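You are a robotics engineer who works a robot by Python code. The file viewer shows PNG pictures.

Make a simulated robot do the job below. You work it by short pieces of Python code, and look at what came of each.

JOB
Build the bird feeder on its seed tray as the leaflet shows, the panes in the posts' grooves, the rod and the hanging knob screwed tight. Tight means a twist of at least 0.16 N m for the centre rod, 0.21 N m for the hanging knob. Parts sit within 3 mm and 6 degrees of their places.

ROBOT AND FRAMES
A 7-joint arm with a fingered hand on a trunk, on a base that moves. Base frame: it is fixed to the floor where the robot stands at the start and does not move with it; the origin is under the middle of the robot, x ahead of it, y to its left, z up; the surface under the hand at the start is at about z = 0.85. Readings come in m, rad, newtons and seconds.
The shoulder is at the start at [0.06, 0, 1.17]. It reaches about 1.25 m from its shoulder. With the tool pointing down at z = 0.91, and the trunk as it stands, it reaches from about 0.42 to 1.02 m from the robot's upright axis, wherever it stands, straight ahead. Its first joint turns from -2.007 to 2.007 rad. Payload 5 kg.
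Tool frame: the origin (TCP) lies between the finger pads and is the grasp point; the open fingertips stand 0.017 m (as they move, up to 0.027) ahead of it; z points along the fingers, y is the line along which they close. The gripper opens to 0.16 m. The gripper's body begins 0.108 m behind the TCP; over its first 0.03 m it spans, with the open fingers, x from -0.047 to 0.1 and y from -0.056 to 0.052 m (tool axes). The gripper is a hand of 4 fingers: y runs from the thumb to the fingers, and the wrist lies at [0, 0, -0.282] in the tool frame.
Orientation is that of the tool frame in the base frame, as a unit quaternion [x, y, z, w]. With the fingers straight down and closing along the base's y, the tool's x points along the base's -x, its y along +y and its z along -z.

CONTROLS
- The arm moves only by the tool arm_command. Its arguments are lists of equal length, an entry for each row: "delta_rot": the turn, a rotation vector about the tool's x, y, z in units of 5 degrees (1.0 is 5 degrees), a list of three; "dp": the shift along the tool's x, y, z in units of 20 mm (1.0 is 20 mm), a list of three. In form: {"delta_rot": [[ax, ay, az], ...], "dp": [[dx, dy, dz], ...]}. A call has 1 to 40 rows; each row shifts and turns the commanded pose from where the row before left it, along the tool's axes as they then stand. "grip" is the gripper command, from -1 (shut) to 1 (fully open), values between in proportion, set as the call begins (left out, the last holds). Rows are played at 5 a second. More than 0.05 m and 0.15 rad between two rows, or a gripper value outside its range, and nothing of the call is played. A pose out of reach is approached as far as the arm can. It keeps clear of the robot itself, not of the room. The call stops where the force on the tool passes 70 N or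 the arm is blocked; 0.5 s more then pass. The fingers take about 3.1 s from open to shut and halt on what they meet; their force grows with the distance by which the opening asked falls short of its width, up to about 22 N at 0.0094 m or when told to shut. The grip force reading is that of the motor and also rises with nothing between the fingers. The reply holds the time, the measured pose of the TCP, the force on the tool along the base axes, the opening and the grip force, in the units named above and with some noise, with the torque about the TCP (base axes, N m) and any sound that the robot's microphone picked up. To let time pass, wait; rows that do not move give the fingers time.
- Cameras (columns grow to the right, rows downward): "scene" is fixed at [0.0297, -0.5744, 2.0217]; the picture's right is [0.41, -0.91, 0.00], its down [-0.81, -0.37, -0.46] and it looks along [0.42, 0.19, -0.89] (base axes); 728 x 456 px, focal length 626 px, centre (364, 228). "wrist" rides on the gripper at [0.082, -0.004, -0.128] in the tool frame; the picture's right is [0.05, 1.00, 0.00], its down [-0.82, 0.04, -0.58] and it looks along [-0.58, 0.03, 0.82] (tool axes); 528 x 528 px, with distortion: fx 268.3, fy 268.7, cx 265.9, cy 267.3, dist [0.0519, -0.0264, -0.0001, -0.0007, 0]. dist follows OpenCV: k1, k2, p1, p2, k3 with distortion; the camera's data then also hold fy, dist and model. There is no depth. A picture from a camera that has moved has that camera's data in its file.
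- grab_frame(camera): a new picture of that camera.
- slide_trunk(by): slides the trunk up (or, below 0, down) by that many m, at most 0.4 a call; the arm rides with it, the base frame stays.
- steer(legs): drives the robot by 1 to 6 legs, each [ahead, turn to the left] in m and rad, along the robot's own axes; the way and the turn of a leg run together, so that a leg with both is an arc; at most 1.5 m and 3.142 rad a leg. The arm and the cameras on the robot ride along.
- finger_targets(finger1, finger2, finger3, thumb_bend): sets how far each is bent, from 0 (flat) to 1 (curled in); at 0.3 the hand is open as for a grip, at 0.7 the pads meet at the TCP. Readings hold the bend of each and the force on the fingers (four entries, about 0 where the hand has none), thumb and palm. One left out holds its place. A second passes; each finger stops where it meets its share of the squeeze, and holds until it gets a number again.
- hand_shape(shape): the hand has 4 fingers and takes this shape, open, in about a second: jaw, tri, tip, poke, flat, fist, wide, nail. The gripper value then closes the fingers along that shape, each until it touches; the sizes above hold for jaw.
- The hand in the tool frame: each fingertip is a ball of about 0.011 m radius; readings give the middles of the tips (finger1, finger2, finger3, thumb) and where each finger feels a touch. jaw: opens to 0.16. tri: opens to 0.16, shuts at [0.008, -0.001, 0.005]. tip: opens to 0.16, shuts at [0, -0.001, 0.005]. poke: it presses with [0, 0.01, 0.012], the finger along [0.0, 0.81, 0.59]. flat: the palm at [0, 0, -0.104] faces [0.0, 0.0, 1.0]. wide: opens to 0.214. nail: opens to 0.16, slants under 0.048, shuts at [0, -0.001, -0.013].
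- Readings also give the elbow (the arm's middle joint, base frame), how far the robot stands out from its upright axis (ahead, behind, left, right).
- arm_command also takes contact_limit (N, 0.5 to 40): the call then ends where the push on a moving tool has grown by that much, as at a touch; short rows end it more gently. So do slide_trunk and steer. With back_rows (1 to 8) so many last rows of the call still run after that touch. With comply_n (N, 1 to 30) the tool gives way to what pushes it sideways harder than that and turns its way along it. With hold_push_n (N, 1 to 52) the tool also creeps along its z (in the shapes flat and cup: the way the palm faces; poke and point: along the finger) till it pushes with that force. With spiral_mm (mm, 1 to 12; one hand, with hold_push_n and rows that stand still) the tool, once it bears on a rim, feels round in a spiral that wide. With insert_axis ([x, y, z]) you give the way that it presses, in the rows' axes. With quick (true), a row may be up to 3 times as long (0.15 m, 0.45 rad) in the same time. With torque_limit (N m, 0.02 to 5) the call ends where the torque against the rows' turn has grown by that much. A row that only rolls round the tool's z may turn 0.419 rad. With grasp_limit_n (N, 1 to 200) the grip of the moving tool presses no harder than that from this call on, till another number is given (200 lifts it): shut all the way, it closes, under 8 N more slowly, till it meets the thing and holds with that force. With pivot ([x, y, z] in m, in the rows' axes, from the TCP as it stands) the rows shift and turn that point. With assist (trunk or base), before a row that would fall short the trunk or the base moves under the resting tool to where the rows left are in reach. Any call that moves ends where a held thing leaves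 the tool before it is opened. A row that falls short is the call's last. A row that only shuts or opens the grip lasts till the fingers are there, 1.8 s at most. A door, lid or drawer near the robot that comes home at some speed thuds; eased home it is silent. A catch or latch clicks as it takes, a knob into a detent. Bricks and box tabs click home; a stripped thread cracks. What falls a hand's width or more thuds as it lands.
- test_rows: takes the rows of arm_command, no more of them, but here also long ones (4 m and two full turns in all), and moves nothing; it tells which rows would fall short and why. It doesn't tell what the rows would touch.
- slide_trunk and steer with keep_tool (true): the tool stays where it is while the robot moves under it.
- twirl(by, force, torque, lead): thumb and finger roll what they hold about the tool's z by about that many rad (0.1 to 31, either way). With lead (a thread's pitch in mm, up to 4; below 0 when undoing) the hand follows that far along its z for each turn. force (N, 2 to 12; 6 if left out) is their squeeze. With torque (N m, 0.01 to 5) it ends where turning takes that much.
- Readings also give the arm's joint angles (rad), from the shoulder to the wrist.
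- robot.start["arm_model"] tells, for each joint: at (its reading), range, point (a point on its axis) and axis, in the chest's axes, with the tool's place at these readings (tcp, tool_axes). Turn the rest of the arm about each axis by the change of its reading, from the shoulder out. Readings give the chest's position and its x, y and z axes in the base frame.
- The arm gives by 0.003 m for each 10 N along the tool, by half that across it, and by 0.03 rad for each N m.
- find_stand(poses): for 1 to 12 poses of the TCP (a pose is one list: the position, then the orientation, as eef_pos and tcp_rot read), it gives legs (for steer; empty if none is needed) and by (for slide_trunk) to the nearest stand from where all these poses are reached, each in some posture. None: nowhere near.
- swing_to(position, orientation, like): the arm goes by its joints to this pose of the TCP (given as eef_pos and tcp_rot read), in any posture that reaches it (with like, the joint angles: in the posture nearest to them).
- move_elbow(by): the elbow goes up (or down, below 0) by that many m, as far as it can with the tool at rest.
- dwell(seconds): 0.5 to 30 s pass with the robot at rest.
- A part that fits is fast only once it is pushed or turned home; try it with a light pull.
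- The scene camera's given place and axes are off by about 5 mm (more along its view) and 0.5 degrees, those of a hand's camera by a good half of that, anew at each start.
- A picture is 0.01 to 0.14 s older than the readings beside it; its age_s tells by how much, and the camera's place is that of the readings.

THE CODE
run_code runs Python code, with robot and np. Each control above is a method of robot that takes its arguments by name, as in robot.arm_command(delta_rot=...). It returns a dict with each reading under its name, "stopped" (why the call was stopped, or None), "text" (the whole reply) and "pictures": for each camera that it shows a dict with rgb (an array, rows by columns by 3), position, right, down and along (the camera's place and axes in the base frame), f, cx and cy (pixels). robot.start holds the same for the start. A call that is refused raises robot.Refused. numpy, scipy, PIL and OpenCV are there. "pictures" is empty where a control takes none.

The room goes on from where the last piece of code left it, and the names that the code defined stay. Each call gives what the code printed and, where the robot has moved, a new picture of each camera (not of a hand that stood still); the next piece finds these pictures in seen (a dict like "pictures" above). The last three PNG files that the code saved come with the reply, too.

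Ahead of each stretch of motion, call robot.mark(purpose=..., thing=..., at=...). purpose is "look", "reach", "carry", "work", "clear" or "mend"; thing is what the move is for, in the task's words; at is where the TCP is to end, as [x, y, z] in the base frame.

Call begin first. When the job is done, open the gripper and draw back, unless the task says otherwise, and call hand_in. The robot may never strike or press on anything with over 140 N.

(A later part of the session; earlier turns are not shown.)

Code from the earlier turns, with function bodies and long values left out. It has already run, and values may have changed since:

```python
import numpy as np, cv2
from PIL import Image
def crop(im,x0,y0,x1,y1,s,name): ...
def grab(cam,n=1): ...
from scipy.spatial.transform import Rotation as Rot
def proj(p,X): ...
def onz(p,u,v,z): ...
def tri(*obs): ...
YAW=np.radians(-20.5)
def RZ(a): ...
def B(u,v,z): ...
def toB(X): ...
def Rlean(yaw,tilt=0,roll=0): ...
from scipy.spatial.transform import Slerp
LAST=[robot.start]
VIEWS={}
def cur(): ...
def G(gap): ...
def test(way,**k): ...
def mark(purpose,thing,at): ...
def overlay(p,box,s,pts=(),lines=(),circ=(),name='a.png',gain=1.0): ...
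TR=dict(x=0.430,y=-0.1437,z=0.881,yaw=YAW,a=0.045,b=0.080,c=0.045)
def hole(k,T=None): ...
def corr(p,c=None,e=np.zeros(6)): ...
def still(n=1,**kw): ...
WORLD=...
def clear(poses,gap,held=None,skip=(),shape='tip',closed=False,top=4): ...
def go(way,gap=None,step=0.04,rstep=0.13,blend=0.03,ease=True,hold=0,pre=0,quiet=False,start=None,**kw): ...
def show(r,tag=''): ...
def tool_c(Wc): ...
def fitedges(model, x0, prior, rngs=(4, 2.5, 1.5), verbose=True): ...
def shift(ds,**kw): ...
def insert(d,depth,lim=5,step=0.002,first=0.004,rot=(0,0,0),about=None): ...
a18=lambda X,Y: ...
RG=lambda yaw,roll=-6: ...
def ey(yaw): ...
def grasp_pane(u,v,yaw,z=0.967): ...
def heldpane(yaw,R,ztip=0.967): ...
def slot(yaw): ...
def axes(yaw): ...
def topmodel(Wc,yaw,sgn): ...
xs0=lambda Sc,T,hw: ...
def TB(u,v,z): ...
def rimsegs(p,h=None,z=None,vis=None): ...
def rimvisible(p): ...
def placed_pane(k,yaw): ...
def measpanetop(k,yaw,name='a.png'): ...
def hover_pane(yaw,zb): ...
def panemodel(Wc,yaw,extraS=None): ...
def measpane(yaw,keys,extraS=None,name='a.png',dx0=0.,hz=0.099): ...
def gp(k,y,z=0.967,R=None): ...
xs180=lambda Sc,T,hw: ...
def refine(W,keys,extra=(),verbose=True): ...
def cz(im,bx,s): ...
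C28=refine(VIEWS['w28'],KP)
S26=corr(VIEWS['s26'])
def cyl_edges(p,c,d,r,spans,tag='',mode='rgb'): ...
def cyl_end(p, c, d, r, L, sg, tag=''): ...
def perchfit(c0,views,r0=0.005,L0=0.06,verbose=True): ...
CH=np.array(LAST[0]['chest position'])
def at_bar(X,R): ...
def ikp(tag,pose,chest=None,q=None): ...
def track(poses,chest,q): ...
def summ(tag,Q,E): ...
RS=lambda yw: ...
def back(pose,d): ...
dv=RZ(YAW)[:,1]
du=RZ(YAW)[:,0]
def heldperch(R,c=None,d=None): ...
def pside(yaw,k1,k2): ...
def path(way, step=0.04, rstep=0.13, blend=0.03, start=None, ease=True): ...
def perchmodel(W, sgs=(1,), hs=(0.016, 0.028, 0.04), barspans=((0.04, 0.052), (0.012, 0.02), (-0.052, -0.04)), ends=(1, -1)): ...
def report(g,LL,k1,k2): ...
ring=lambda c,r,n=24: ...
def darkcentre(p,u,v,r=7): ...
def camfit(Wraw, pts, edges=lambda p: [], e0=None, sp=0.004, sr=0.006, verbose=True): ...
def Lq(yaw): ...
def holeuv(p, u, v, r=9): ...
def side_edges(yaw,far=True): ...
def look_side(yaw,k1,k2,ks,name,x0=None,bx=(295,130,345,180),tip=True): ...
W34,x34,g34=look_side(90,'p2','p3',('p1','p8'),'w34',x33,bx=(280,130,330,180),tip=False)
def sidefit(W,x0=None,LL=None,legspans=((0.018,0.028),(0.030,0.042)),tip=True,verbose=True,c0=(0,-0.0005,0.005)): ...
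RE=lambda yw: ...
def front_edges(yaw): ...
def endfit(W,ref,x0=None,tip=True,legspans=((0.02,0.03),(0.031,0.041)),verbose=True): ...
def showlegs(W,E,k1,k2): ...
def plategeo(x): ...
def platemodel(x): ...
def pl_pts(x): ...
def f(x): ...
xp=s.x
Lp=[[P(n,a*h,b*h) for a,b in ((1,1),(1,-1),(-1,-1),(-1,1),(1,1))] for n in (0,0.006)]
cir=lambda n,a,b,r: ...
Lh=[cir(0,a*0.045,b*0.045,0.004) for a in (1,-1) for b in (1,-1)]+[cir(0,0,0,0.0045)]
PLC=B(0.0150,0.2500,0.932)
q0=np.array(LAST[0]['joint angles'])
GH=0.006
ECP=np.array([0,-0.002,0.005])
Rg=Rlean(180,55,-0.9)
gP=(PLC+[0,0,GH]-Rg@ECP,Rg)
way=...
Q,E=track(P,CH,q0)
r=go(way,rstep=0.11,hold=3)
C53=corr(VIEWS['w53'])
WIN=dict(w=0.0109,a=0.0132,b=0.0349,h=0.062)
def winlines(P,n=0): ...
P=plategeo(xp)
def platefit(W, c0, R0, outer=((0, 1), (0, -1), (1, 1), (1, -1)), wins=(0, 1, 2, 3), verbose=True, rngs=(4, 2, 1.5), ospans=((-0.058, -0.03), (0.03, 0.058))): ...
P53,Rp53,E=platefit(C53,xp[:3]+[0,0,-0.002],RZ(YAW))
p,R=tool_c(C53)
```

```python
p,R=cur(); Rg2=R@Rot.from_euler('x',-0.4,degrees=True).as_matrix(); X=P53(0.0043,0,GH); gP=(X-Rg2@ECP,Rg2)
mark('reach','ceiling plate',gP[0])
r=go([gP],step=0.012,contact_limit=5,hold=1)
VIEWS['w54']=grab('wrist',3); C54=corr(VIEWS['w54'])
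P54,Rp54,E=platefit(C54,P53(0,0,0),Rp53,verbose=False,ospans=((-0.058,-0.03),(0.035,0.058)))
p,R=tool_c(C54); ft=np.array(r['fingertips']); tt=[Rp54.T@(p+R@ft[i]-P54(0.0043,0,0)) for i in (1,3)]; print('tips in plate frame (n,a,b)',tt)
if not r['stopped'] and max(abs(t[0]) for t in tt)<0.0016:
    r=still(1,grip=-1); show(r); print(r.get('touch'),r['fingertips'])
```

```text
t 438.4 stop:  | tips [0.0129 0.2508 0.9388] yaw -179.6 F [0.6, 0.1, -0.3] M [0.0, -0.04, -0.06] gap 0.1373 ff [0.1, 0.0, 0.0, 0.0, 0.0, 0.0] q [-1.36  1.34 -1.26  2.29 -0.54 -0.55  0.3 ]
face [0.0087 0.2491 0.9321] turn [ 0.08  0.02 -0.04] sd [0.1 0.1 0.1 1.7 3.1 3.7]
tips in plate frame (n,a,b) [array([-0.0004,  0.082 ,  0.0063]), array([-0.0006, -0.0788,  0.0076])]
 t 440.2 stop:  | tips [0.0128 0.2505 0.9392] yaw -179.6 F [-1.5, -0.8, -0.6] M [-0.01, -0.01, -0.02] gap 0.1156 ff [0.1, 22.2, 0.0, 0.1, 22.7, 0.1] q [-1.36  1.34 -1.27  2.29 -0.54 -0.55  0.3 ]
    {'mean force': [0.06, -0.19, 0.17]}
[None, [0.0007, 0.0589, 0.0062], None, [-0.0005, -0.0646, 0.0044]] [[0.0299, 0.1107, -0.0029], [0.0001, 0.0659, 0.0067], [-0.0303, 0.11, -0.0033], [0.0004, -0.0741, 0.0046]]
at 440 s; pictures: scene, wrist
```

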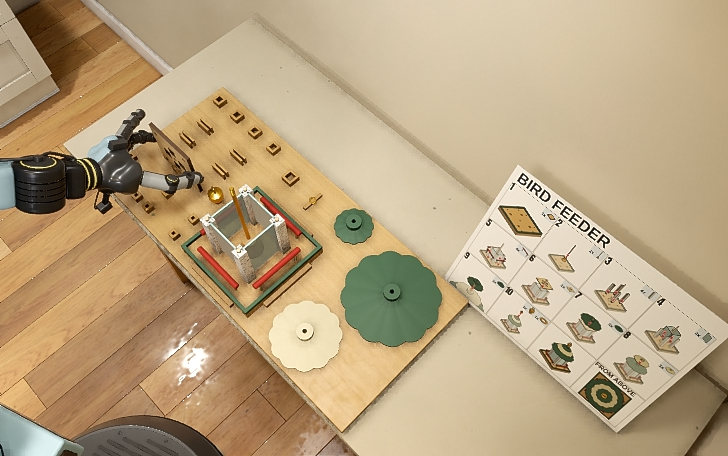

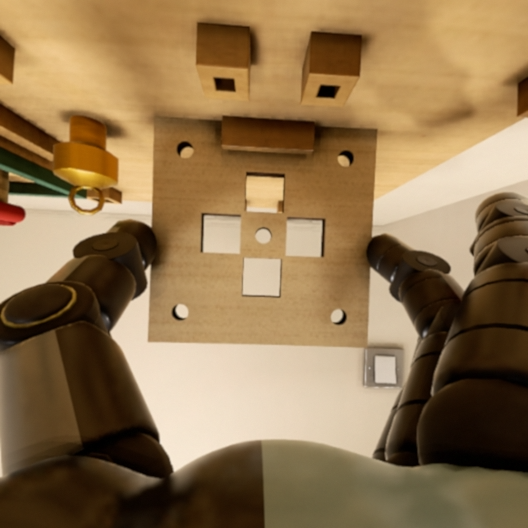

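```python
VIEWS['w55']=grab('wrist',4); C55=corr(VIEWS['w55'])
P55,Rp55,E=platefit(C55,P54(0,0,0),Rp54,verbose=False,ospans=((-0.058,-0.03),(0.035,0.058)))
p,R=tool_c(C55); PLT=(R.T@(P55(0,0,0)-p),R.T@Rp55); print(PLT)
def plate_pose(z,off=(0,0)):
    A=RZ(TR['yaw']); Rw=np.stack([[0,0,-1.],A[:,1],A[:,0]],1); Rt=Rw@PLT[1].T
    return (np.r_[hole('c')[:2]+off,z+0.008]-Rt@PLT[0],Rt)   # z: underside
held=(np.array([PLT[0]+PLT[1]@np.array([0.004,a,b]) for a in np.linspace(-0.058,0.058,9) for b in np.linspace(-0.058,0.058,9) if abs(a)+abs(b)>0.01]),np.full(80,0.005))
hov=plate_pose(1.128); WORLD.pop('ceil'); WORLD['plholder']=(0.015,0.25,0.011,0.024,0.87,0.885)
p,R=cur()
mid=lambda t:Slerp([0,1],Rot.from_matrix([R,hov[1]]))(t).as_matrix()
way=[(p+[0,0,0.035],R,0.012),(p+[0,0,0.11],mid(0.15)),(B(0.02,0.19,1.15),mid(0.7)),(hov[0]+[0,0,0.025]+0.04*dv,hov[1]),(hov[0]+[0,0,0.015],hov[1]),hov+(0.012,)]
Pth=path(way,rstep=0.11); clear(Pth,0.118,held=held,closed=True,skip=('plholder','board'),top=6); print(test(way,rstep=0.11)['text'][:200])
clear([hov,plate_pose(1.009)],0.135,closed=True,top=6)
```

```text
face [0.009  0.2487 0.9321] turn [-0.02  0.51  0.35] sd [0.1 0.1 0.1 1.8 3.2 3.8]
(array([ 0.008 , -0.0032,  0.006 ]), array([[-0.5639, -0.0001, -0.8258],
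       [-0.0061,  1.    ,  0.004 ],
       [ 0.8258,  0.0073, -0.5639]]))
clearance: [('rod', 'held', 12, 22.0), ('ring', 'thumb', 20, 0.0), ('knob', 'held', 25, 0.0), ('rod', 'thumb', 25, 17.5), ('knob', 'thumb', 29, 0.0), ('blkD1', 'idle', 29, 0.0)] rows 22
every row is in reach
fingertips at the last pose, as now bent (base frame): [[0.462, -0.038, 1.154], [0.465, -0.086, 1.128], [0.509, -0.056, 1.12], [0.417, -0.218, 1.13]]
clearance: [('G4', 'thumb', 20, 1.0), ('P3', 'thumb', 23, 1.0), ('G1', 'finger', 23, 1.0), ('P4', 'finger', 26, 1.0), ('P4', 'idle', 27, 1.0), ('P4pin', 'idle', 31, 1.0)] rows 1
at 440 s; pictures: scene, wrist
```

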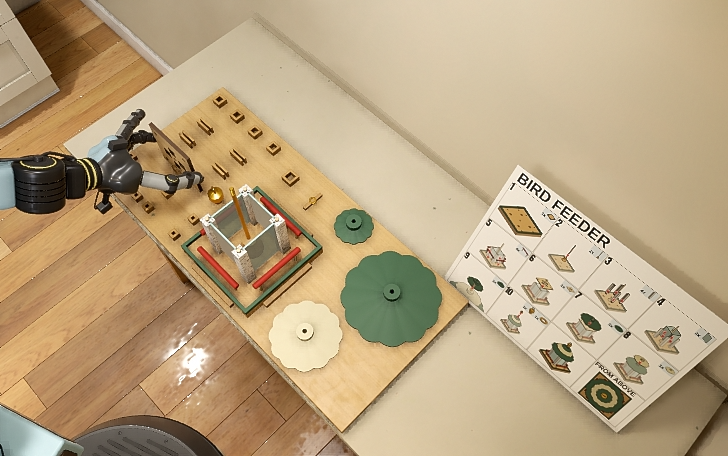

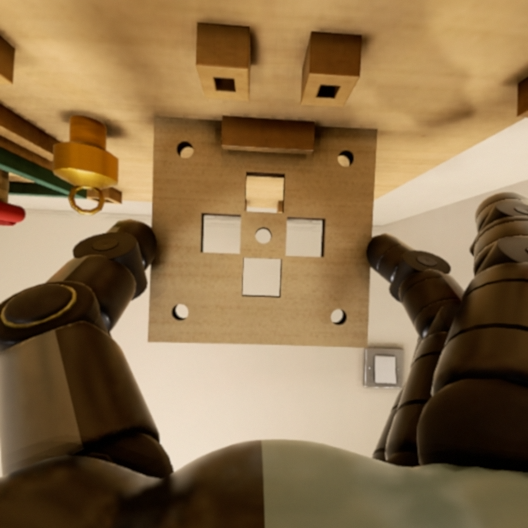

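```python
mark('carry','ceiling plate',hov[0])
r=go(way,rstep=0.11,hold=3); print(r.get('touch'))
VIEWS['w56']=grab('wrist',4); VIEWS['s56']=grab('scene',4); W=corr(VIEWS['w56'])
p,R=tool_c(W); P56,Rp56,E=platefit(W,p+R@PLT[0],R@PLT[1],ospans=((-0.058,-0.03),(0.035,0.058))); print(RZ(YAW).T@Rp56)
overlay(W,(130,100,400,370),4,lines=[[e[1],e[2]] for e in E]+[ring(np.r_[hole('c')[:2],1.119],0.0035)]);
```

```text
t 445.6 stop:  | tips [0.0103 0.0001 1.1296] yaw 180.0 F [-0.3, -0.2, -1.3] M [-0.04, -0.01, -0.01] gap 0.1217 ff [0.0, 21.5, 0.1, 0.1, 21.6, 0.1] q [-0.38  0.96 -1.19  1.44 -2.52 -1.88  1.05]
    {'mean force': [-0.1, 0.34, -0.67]}
[None, [0.0006, 0.0583, 0.0055], None, [-0.0005, -0.065, 0.0044]]
edges [('o0+1', -0.0), ('o0+1', 0.0), ('o0-1', -0.1), ('o0-1', -0.1), ('o1+1', 0.3), ('o1+1', 0.0), ('o1-1', -0.1), ('o1-1', 0.0), ('w0', 0.2), ('w0', -0.1), ('w2', -0.2), ('w2', 0.3), ('w3', 0.1)]
face [ 0.0034 -0.0014  1.1342] turn [-0.66 -0.69  0.42] sd [0.1 0.1 0.1 3.6 3.2 1.3]
[[ 0.0076 -0.0035  1.    ]
 [-0.0063  1.      0.0035]
 [-1.     -0.0063  0.0076]]
at 446 s; pictures: scene, wrist, a.png
```

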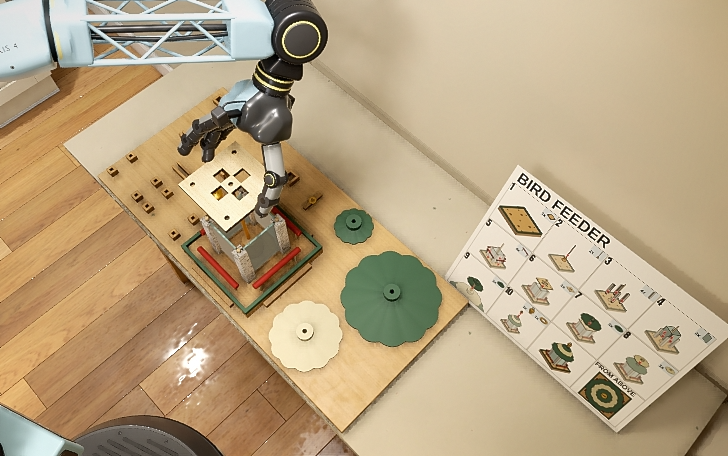

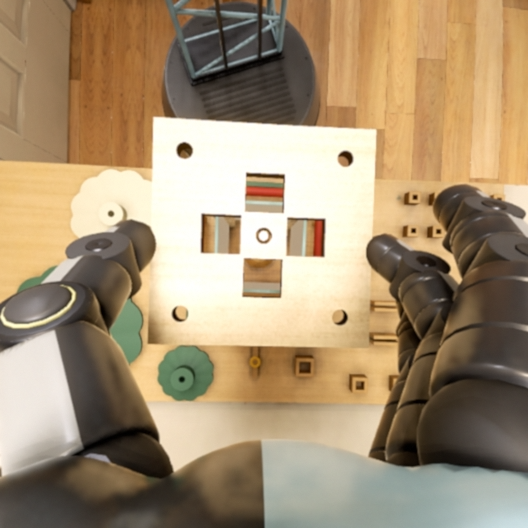

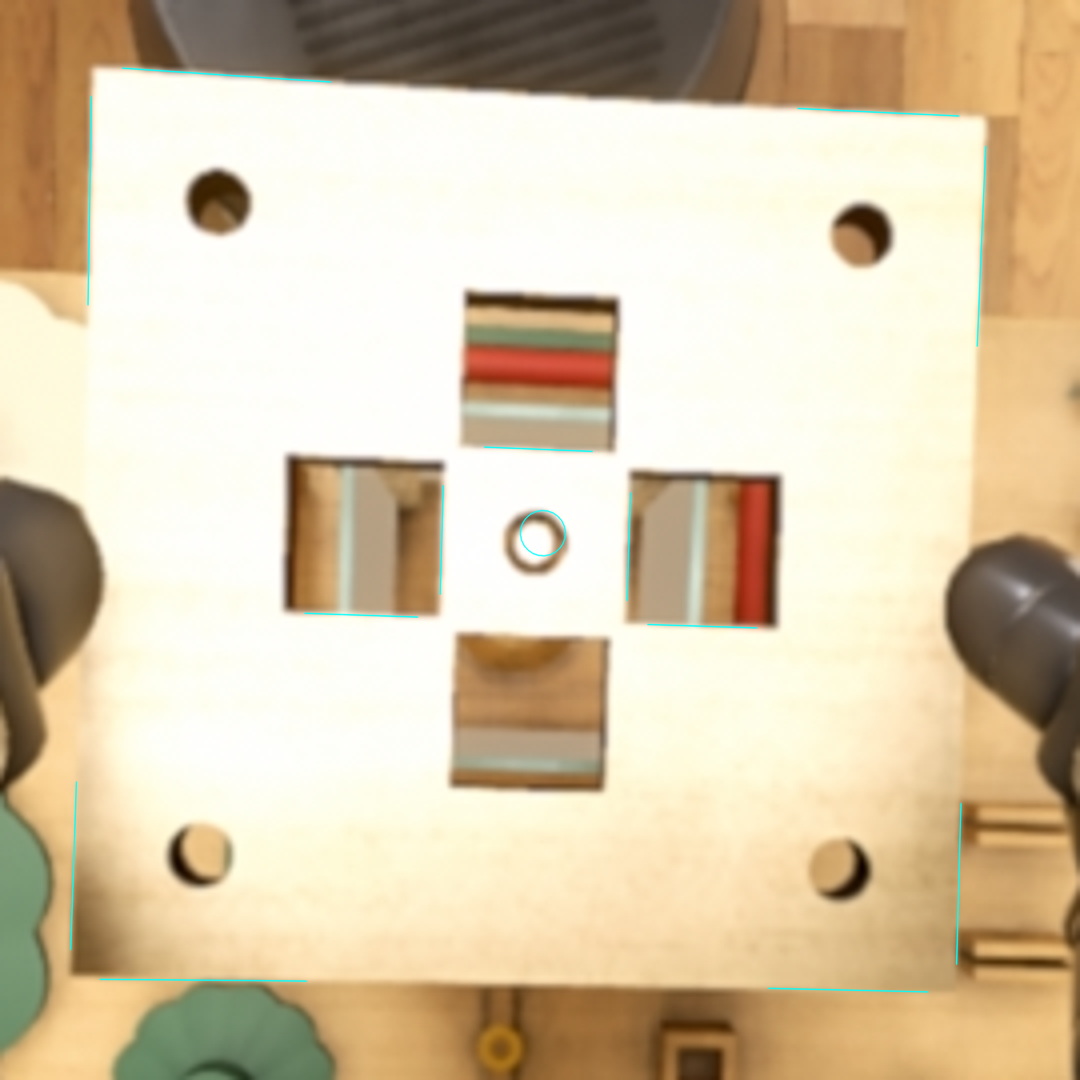

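```python
def brightcentre(p,u,v,r):
    g=cv2.resize(p['f32'].min(2).astype(np.float32),None,fx=4,fy=4,interpolation=cv2.INTER_CUBIC); yy,xx=(np.mgrid[:g.shape[0],:g.shape[1]]+0.5)/4
    for it in range(3):
        m=np.hypot(xx-u,yy-v)<r; lo,hi=np.percentile(g[m],[5,95]); w=np.clip((g-lo)/(hi-lo)-0.45,0,0.2)*m; u,v=(w*xx).sum()/w.sum(),(w*yy).sum()/w.sum()
    return np.array([u,v]),np.sqrt(w.sum()/0.2/16/np.pi)
q,rr=brightcentre(W,263.9,235.6,6.3); print(q,rr, proj(W,P56(0,0,0)))
X=onz(W,*q,1.119); print('rod top',toB(X),'hole (underside)',toB(P56(0.008,0,0)),'offset',np.round((X-P56(0.008,0,0))@RZ(YAW)*1000,1))
def pane_edges(p):
    A=RZ(TR['yaw']); c=hole('c'); T=lambda a,b,z:np.r_[(c+A@[a,b,0])[:2],z]; E=[]
    for ax,sg in ((0,1),(0,-1),(1,1),(1,-1)):
        for off in (-0.0015,0.0015):
            a=[0,0];b=[0,0];a[ax]=b[ax]=sg*(0.045+off);a[1-ax]=-0.012;b[1-ax]=0.012
            if ax==1: a[0]-=0.006;b[0]-=0.006
            E.append((p,T(*a,1.005),T(*b,1.005),'rgb',0.4,'pane%d%+d'%(ax,sg)))
    return E
overlay(W,(190,160,340,310),7,lines=[[e[1],e[2]] for e in pane_edges(W)]+[ring(X,0.0035),ring(P56(0,0,0),0.0045)]);
Sx=corr(VIEWS['s56']); overlay(Sx,(165,125,295,255),7,lines=[[P56(0,a*.062,b*.062) for a,b in ((1,1),(1,-1),(-1,-1),(-1,1),(1,1))]],name='b.png');
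```

```text
[263.5931 235.8244] 4.881138731934063 [263.9178 235.8457]
rod top [ 0.0018 -0.0011  1.119 ] hole (underside) [ 0.0035 -0.0014  1.1262] offset [-1.6  0.3 -7.2]
at 446 s; pictures: a.png, b.png
```

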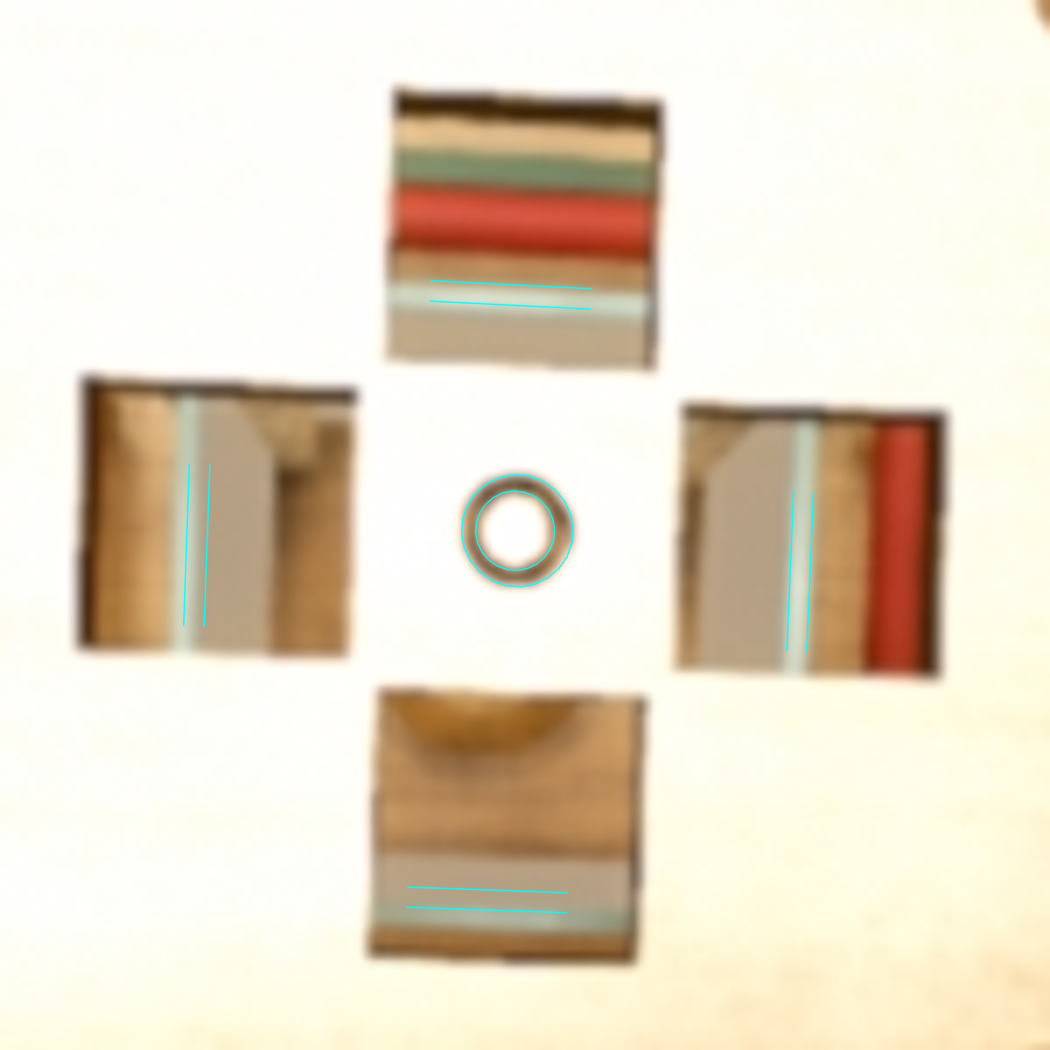

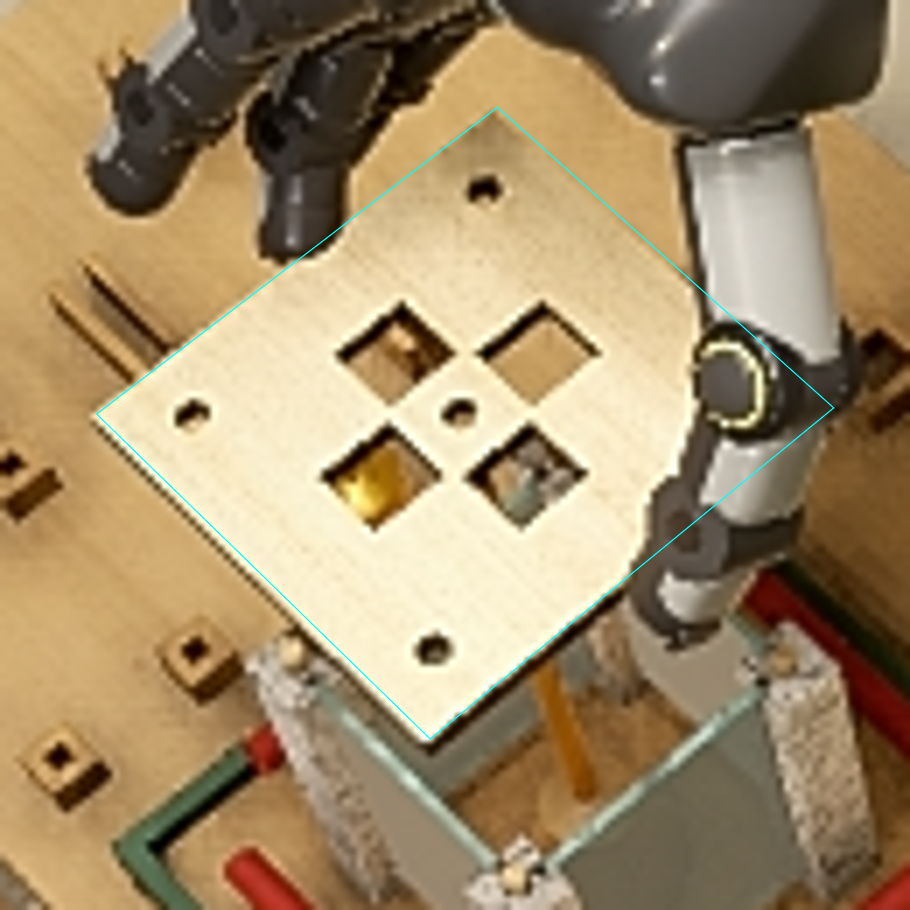

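```python
mark('carry','ceiling plate',plate_pose(1.009)[0])
r=insert(RZ(YAW)@np.array([-0.0015,0.0003,0]),0.018,lim=2,step=0.0015,first=0.003,rot=(0.35,0.4,-0.5),about=P56(0.008,0,0))
if not r['stopped']:
    r=shift([np.array([0,0,-0.087])],step=0.005,ease=False,contact_limit=3,hold=1)
VIEWS['w57']=grab('wrist',4); W=corr(VIEWS['w57'])
p,R=tool_c(W); P57,Rp57,E=platefit(W,p+R@PLT[0],R@PLT[1],ospans=((-0.058,-0.03),(0.035,0.058)),verbose=False); print(RZ(YAW).T@Rp57)
overlay(W,(130,100,400,370),4,lines=[ring(np.r_[hole(k)[:2],1.016],0.0032) for k in ('sA','sB','sC','sD')]);
```

```text
t 448.8 stop:  | tips [0.0094 0.0013 1.1106] yaw 179.6 F [0.6, -0.1, -0.4] M [-0.04, 0.02, 0.0] gap 0.1217 ff [0.0, 21.6, 0.0, 0.0, 21.6, 0.0] q [-0.37  0.98 -1.18  1.46 -2.51 -1.86  1.05]
 t 453.1 stop:  | tips [0.0073 0.0009 1.0222] yaw 179.6 F [0.0, 0.0, -1.0] M [0.04, 0.0, -0.02] gap 0.1218 ff [0.0, 21.3, 0.1, 0.0, 21.2, 0.0] q [-0.36  1.07 -1.13  1.51 -2.44 -1.75  1.03]
face [ 0.0003 -0.0006  1.0266] turn [-0.43 -0.71  0.31] sd [0.1 0.1 0.1 3.4 3.2 1.2]
[[ 0.0023  0.0101  0.9999]
 [ 0.0048  0.9999 -0.0101]
 [-1.      0.0048  0.0023]]
at 453 s; pictures: scene, wrist, a.png
```

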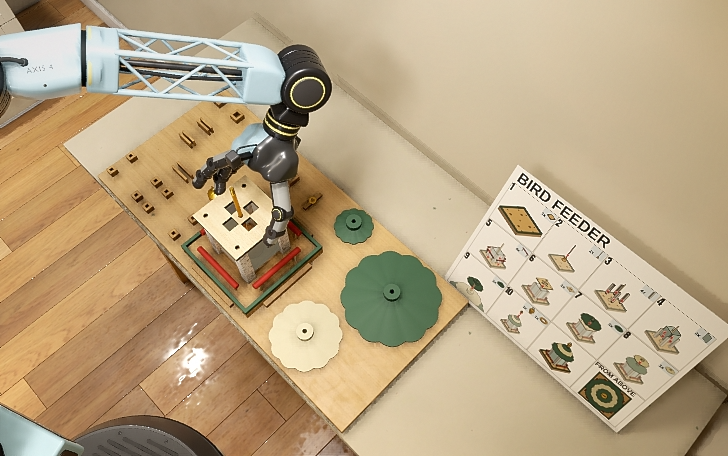

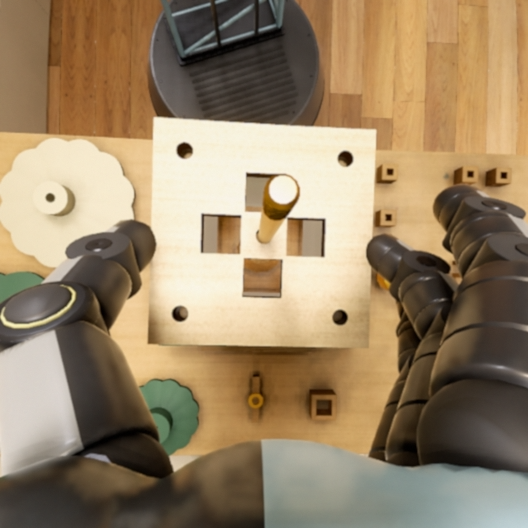

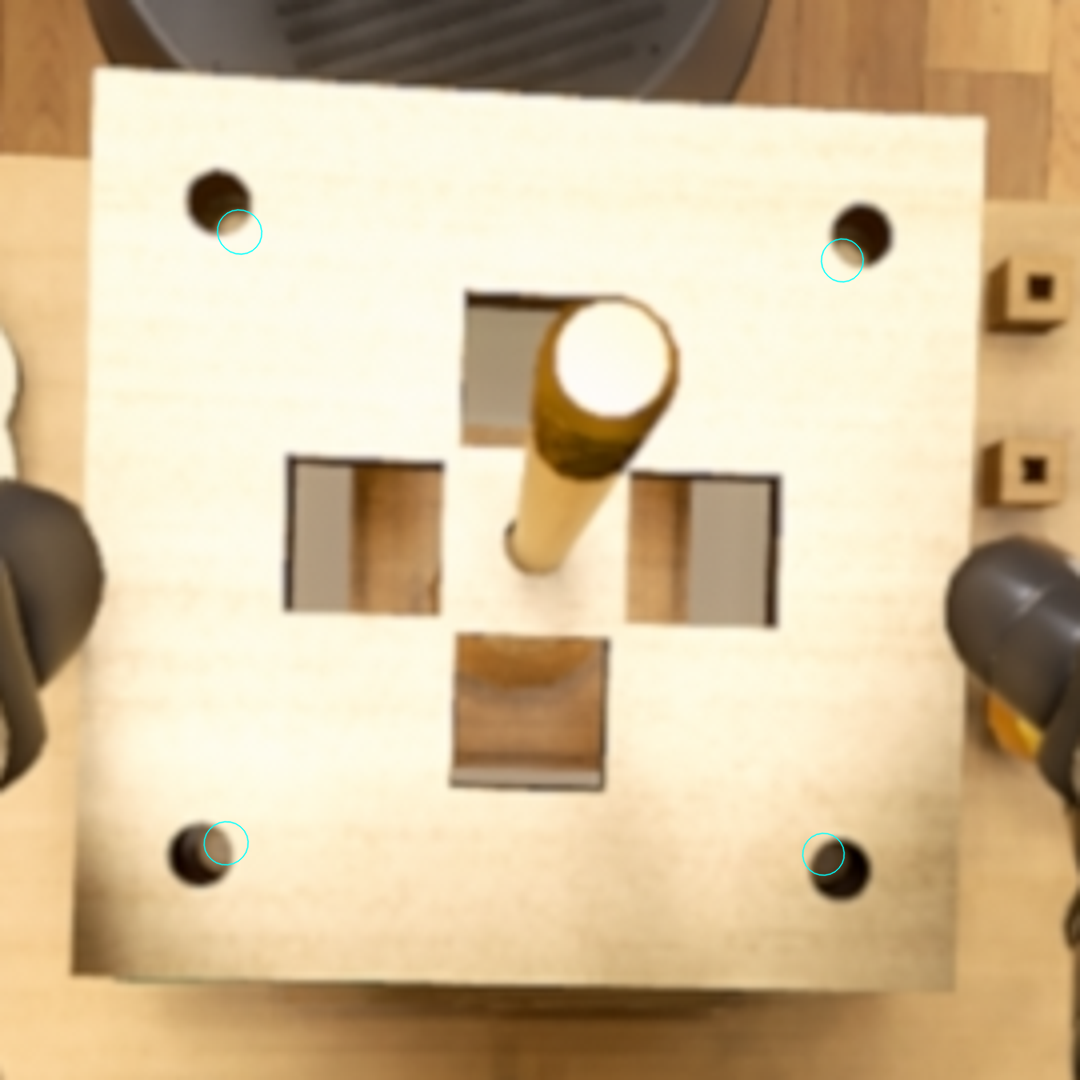

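```python
r=insert(RZ(YAW)@np.array([0.0,0.0003,0]),0.014,lim=3.5,step=0.0012,first=0.0006,rot=(-0.1,0,0.25),about=P57(0.008,0,0))
VIEWS['w58']=grab('wrist',4); VIEWS['s58']=grab('scene',4); W=corr(VIEWS['w58'])
p,R=tool_c(W); P58,Rp58,E=platefit(W,p+R@PLT[0],R@PLT[1],ospans=((-0.058,-0.03),(0.035,0.058)),verbose=False); print(RZ(YAW).T@Rp58)
overlay(W,(130,100,400,370),4,lines=[ring(np.r_[hole(k)[:2],1.016],0.0032) for k in ('sA','sB','sC','sD')]);
```

```text
t 456.4 stop: stopped in row 14: the force on the tool changed by as much as was ask | tips [0.0092 0.0013 1.0119] yaw 179.6 F [0.9, 1.1, 1.5] M [0.0, 0.04, 0.0] gap 0.1218 ff [0.0, 21.3, 0.0, 0.0, 20.9, 0.1] q [-0.36  1.08 -1.12  1.51 -2.43 -1.74  1.03]
face [ 0.0024 -0.0001  1.0167] turn [-0.48 -0.59  0.38] sd [0.1 0.1 0.1 3.4 3.4 1.2]
[[ 0.0004  0.0083  1.    ]
 [ 0.0031  1.     -0.0083]
 [-1.      0.0031  0.0004]]
at 456 s; pictures: scene, wrist, a.png
```

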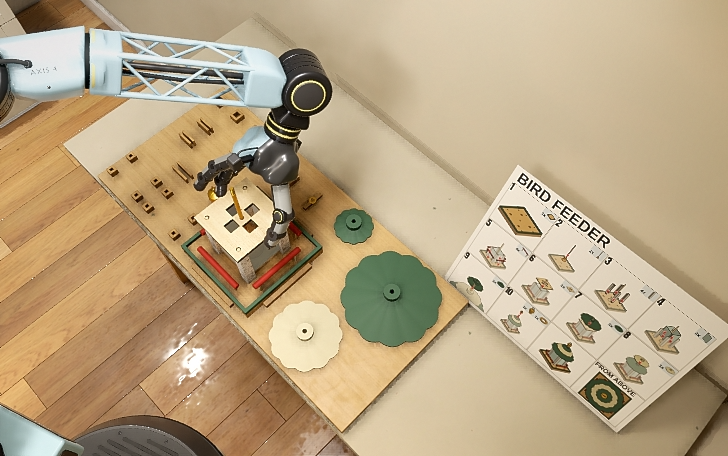

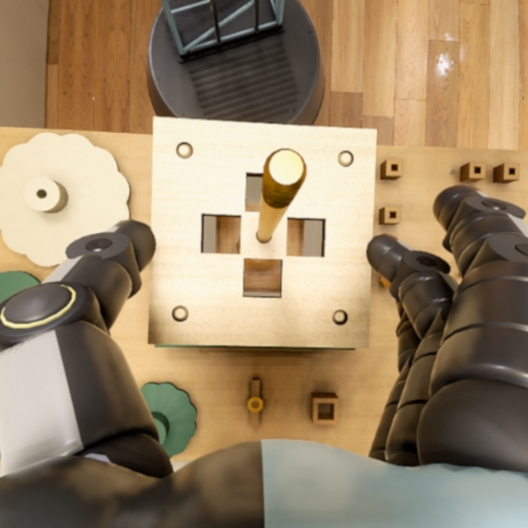

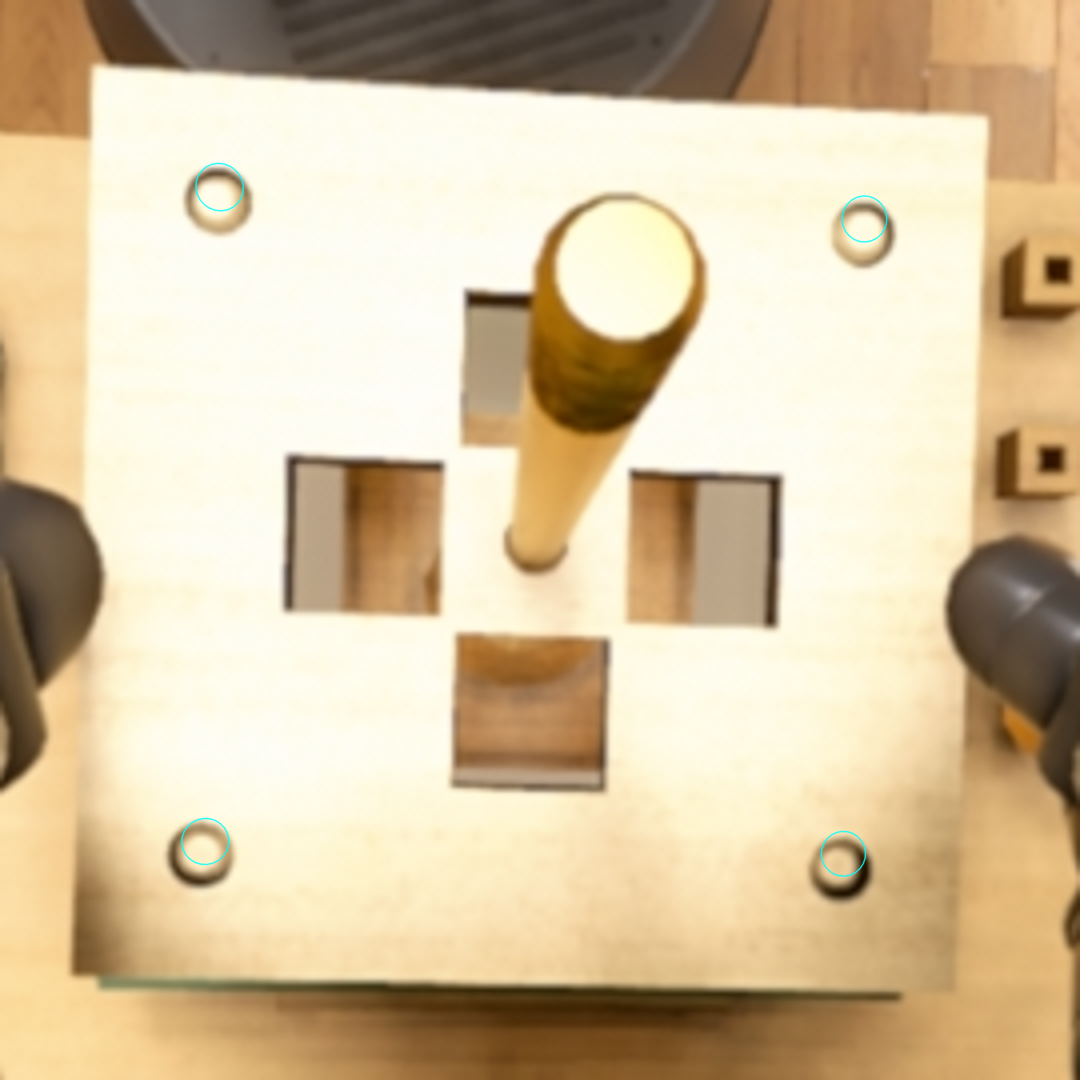

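```python
WORLD['plate']=(0,0,0.062,0.062,1.009,1.017)
def cz(im,bx,s,gain=1.0):
    x0,y0,x1,y1=bx; return np.array(Image.fromarray(np.clip(im[y0:y1,x0:x1]*gain,0,255).astype(np.uint8)).resize(((x1-x0)*s,(y1-y0)*s),Image.BICUBIC))
Image.fromarray(np.hstack([cz(VIEWS['w34']['f32'],(180,310,350,445),5,1.2),cz(VIEWS['w58']['f32'],(0,125,135,260),5,0.9)])).save('a.png')
crop(VIEWS['w28']['rgb'],20,0,300,210,5,'b.png')
crop(VIEWS['s26']['rgb'],260,200,450,380,6,'c.png')
```

```text
at 456 s; pictures: a.png, b.png, c.png
```

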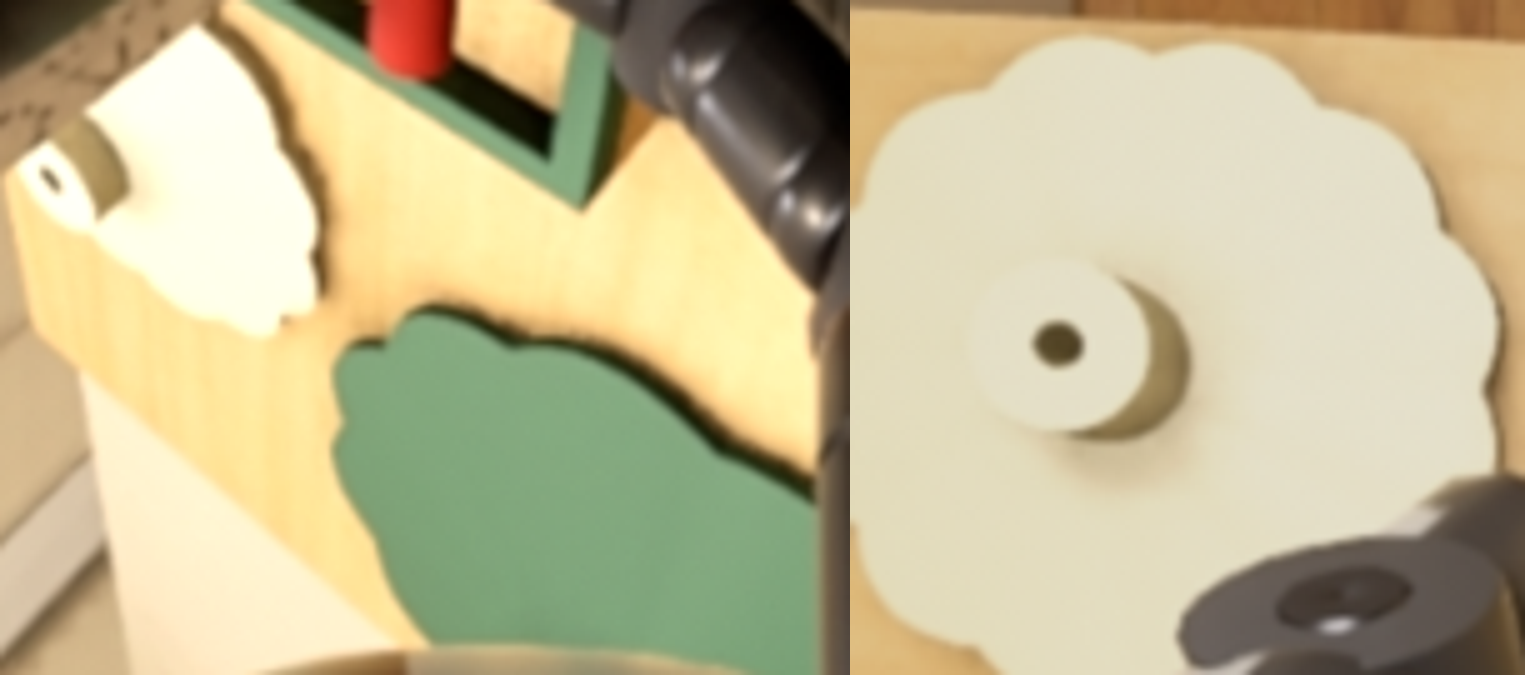

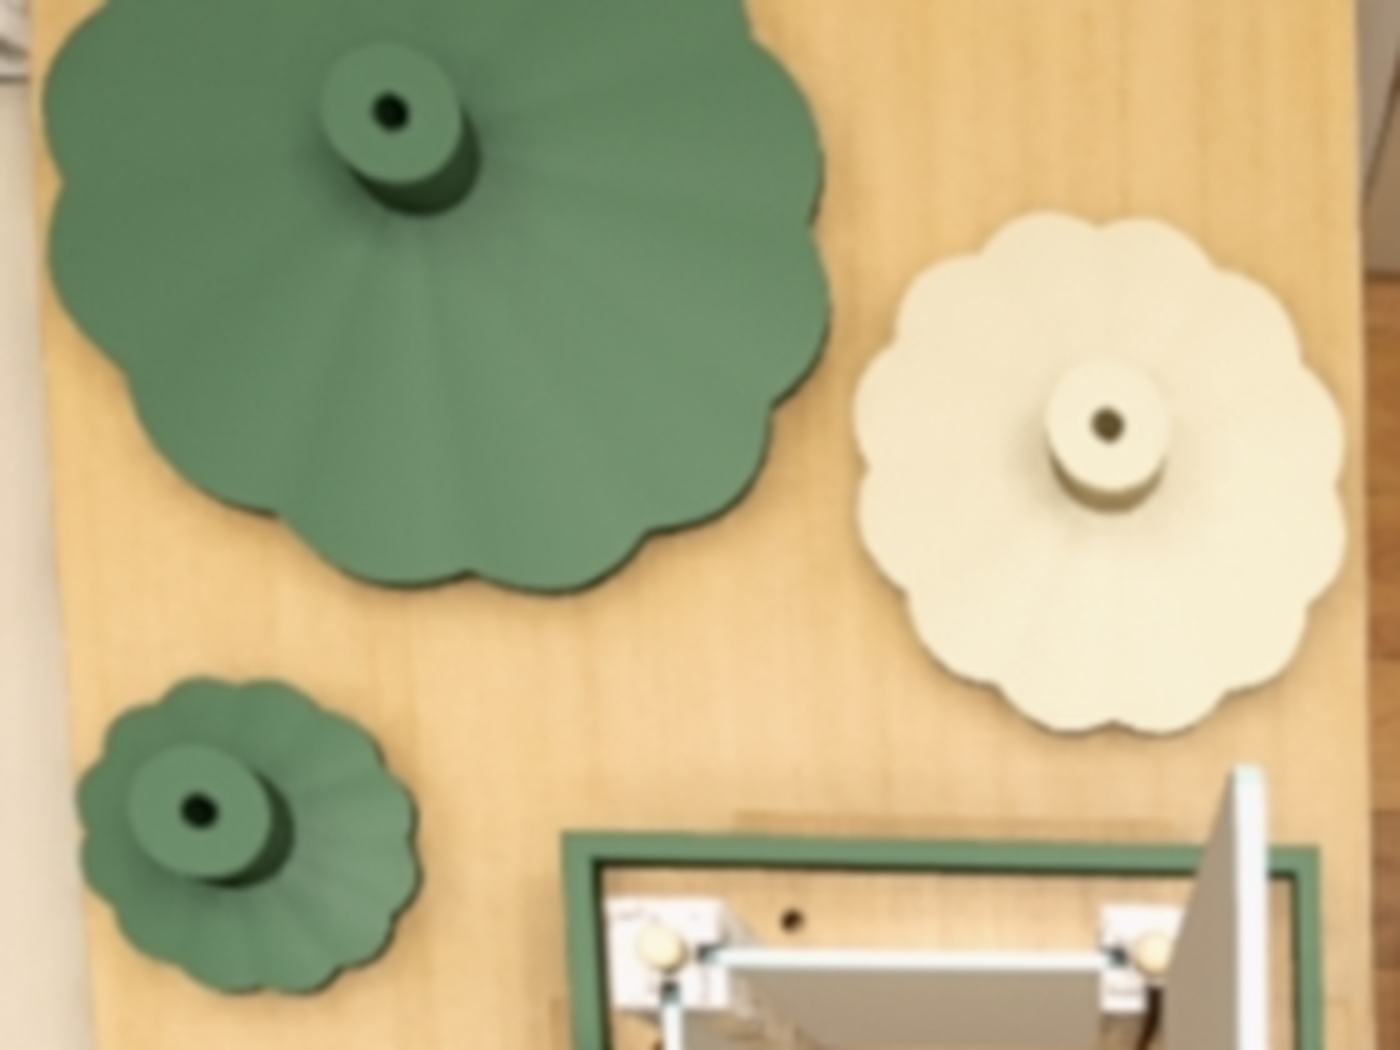

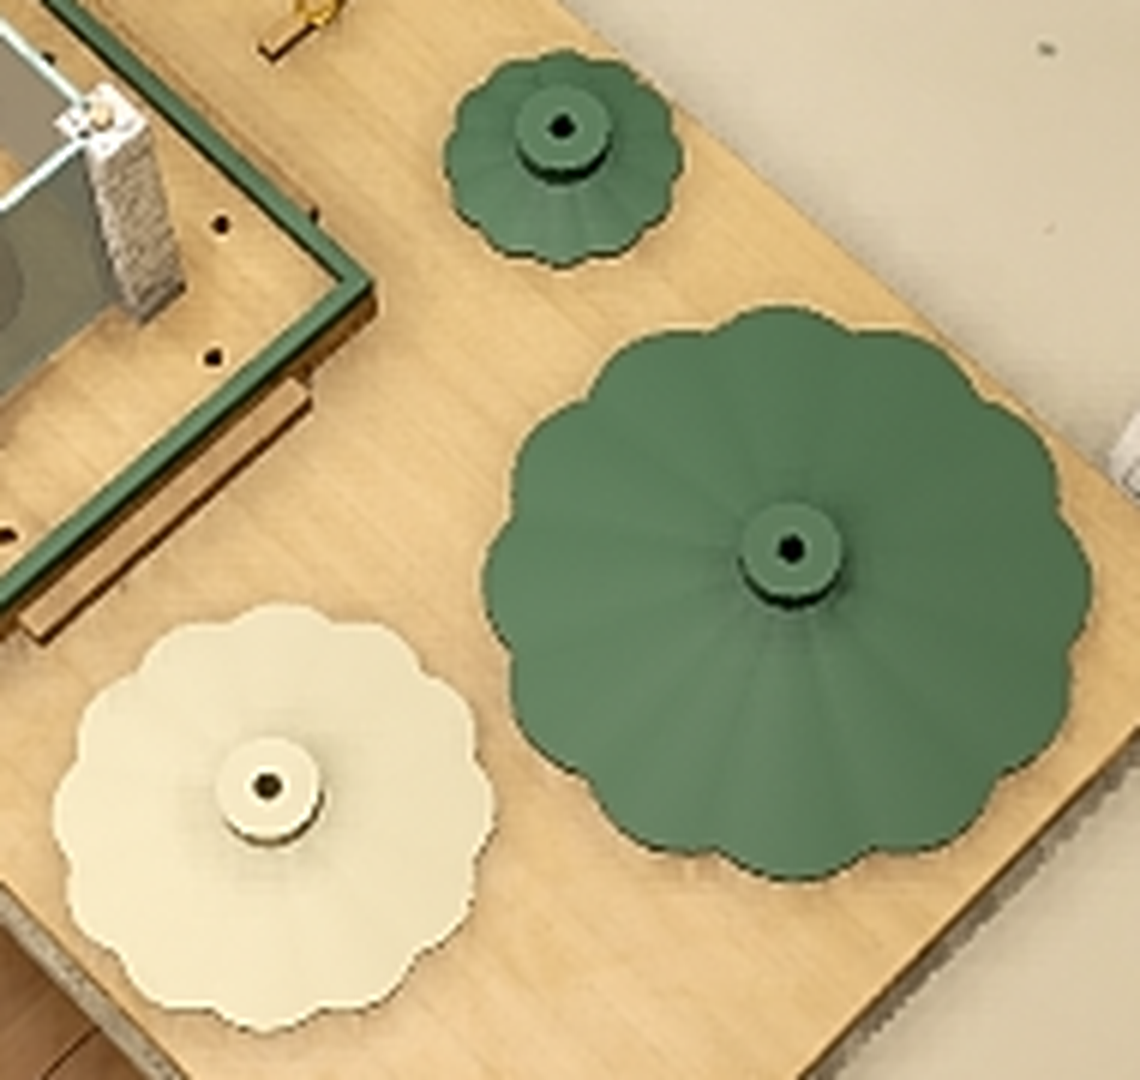

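```python
C58=corr(VIEWS['w58']); C56=corr(VIEWS['w56'])
RF={}
for k,ob in {'big':[(C28,98.2,22.4),(S26,391.8,291.5)],'cream':[(C28,241.4,85),(S26,304.5,331.2),(C58,41.6,193.8),(W34,190.2,346)],'small':[(C28,60,162.2),(S26,353.7,221),(C56,182,379.3)]}.items():
    X,e=tri(*ob); RF[k]=X; print(k,toB(X),np.round(np.array(e)*1000,1))
Lr=[]
for k,X in RF.items(): Lr+=[ring(X,0.017),ring(X-[0,0,0.016],0.017),ring(X,0.0045)]
for k,rr in (('big',0.103),('cream',0.073),('small',0.043)): Lr.append(ring(np.r_[RF[k][:2],0.872],rr,48))
overlay(C28,(20,0,300,210),5,lines=Lr,name='a.png')
Image.fromarray(np.hstack([overlay(W34,(170,310,270,445),6,lines=Lr[3:6]+Lr[10:11],name=None),overlay(C58,(0,125,135,260),6,lines=Lr[3:6]+Lr[10:11],name=None,gain=0.9)])).save('b.png')
```

```text
big [ 0.1261 -0.2671  0.9045] [0. 0.]
cream [-0.0443 -0.2057  0.8989] [1.1 0.7 1.1 0.7]
small [ 0.1858 -0.1036  0.8965] [1.1 0.5 1.5]
at 456 s; pictures: a.png, b.png
```

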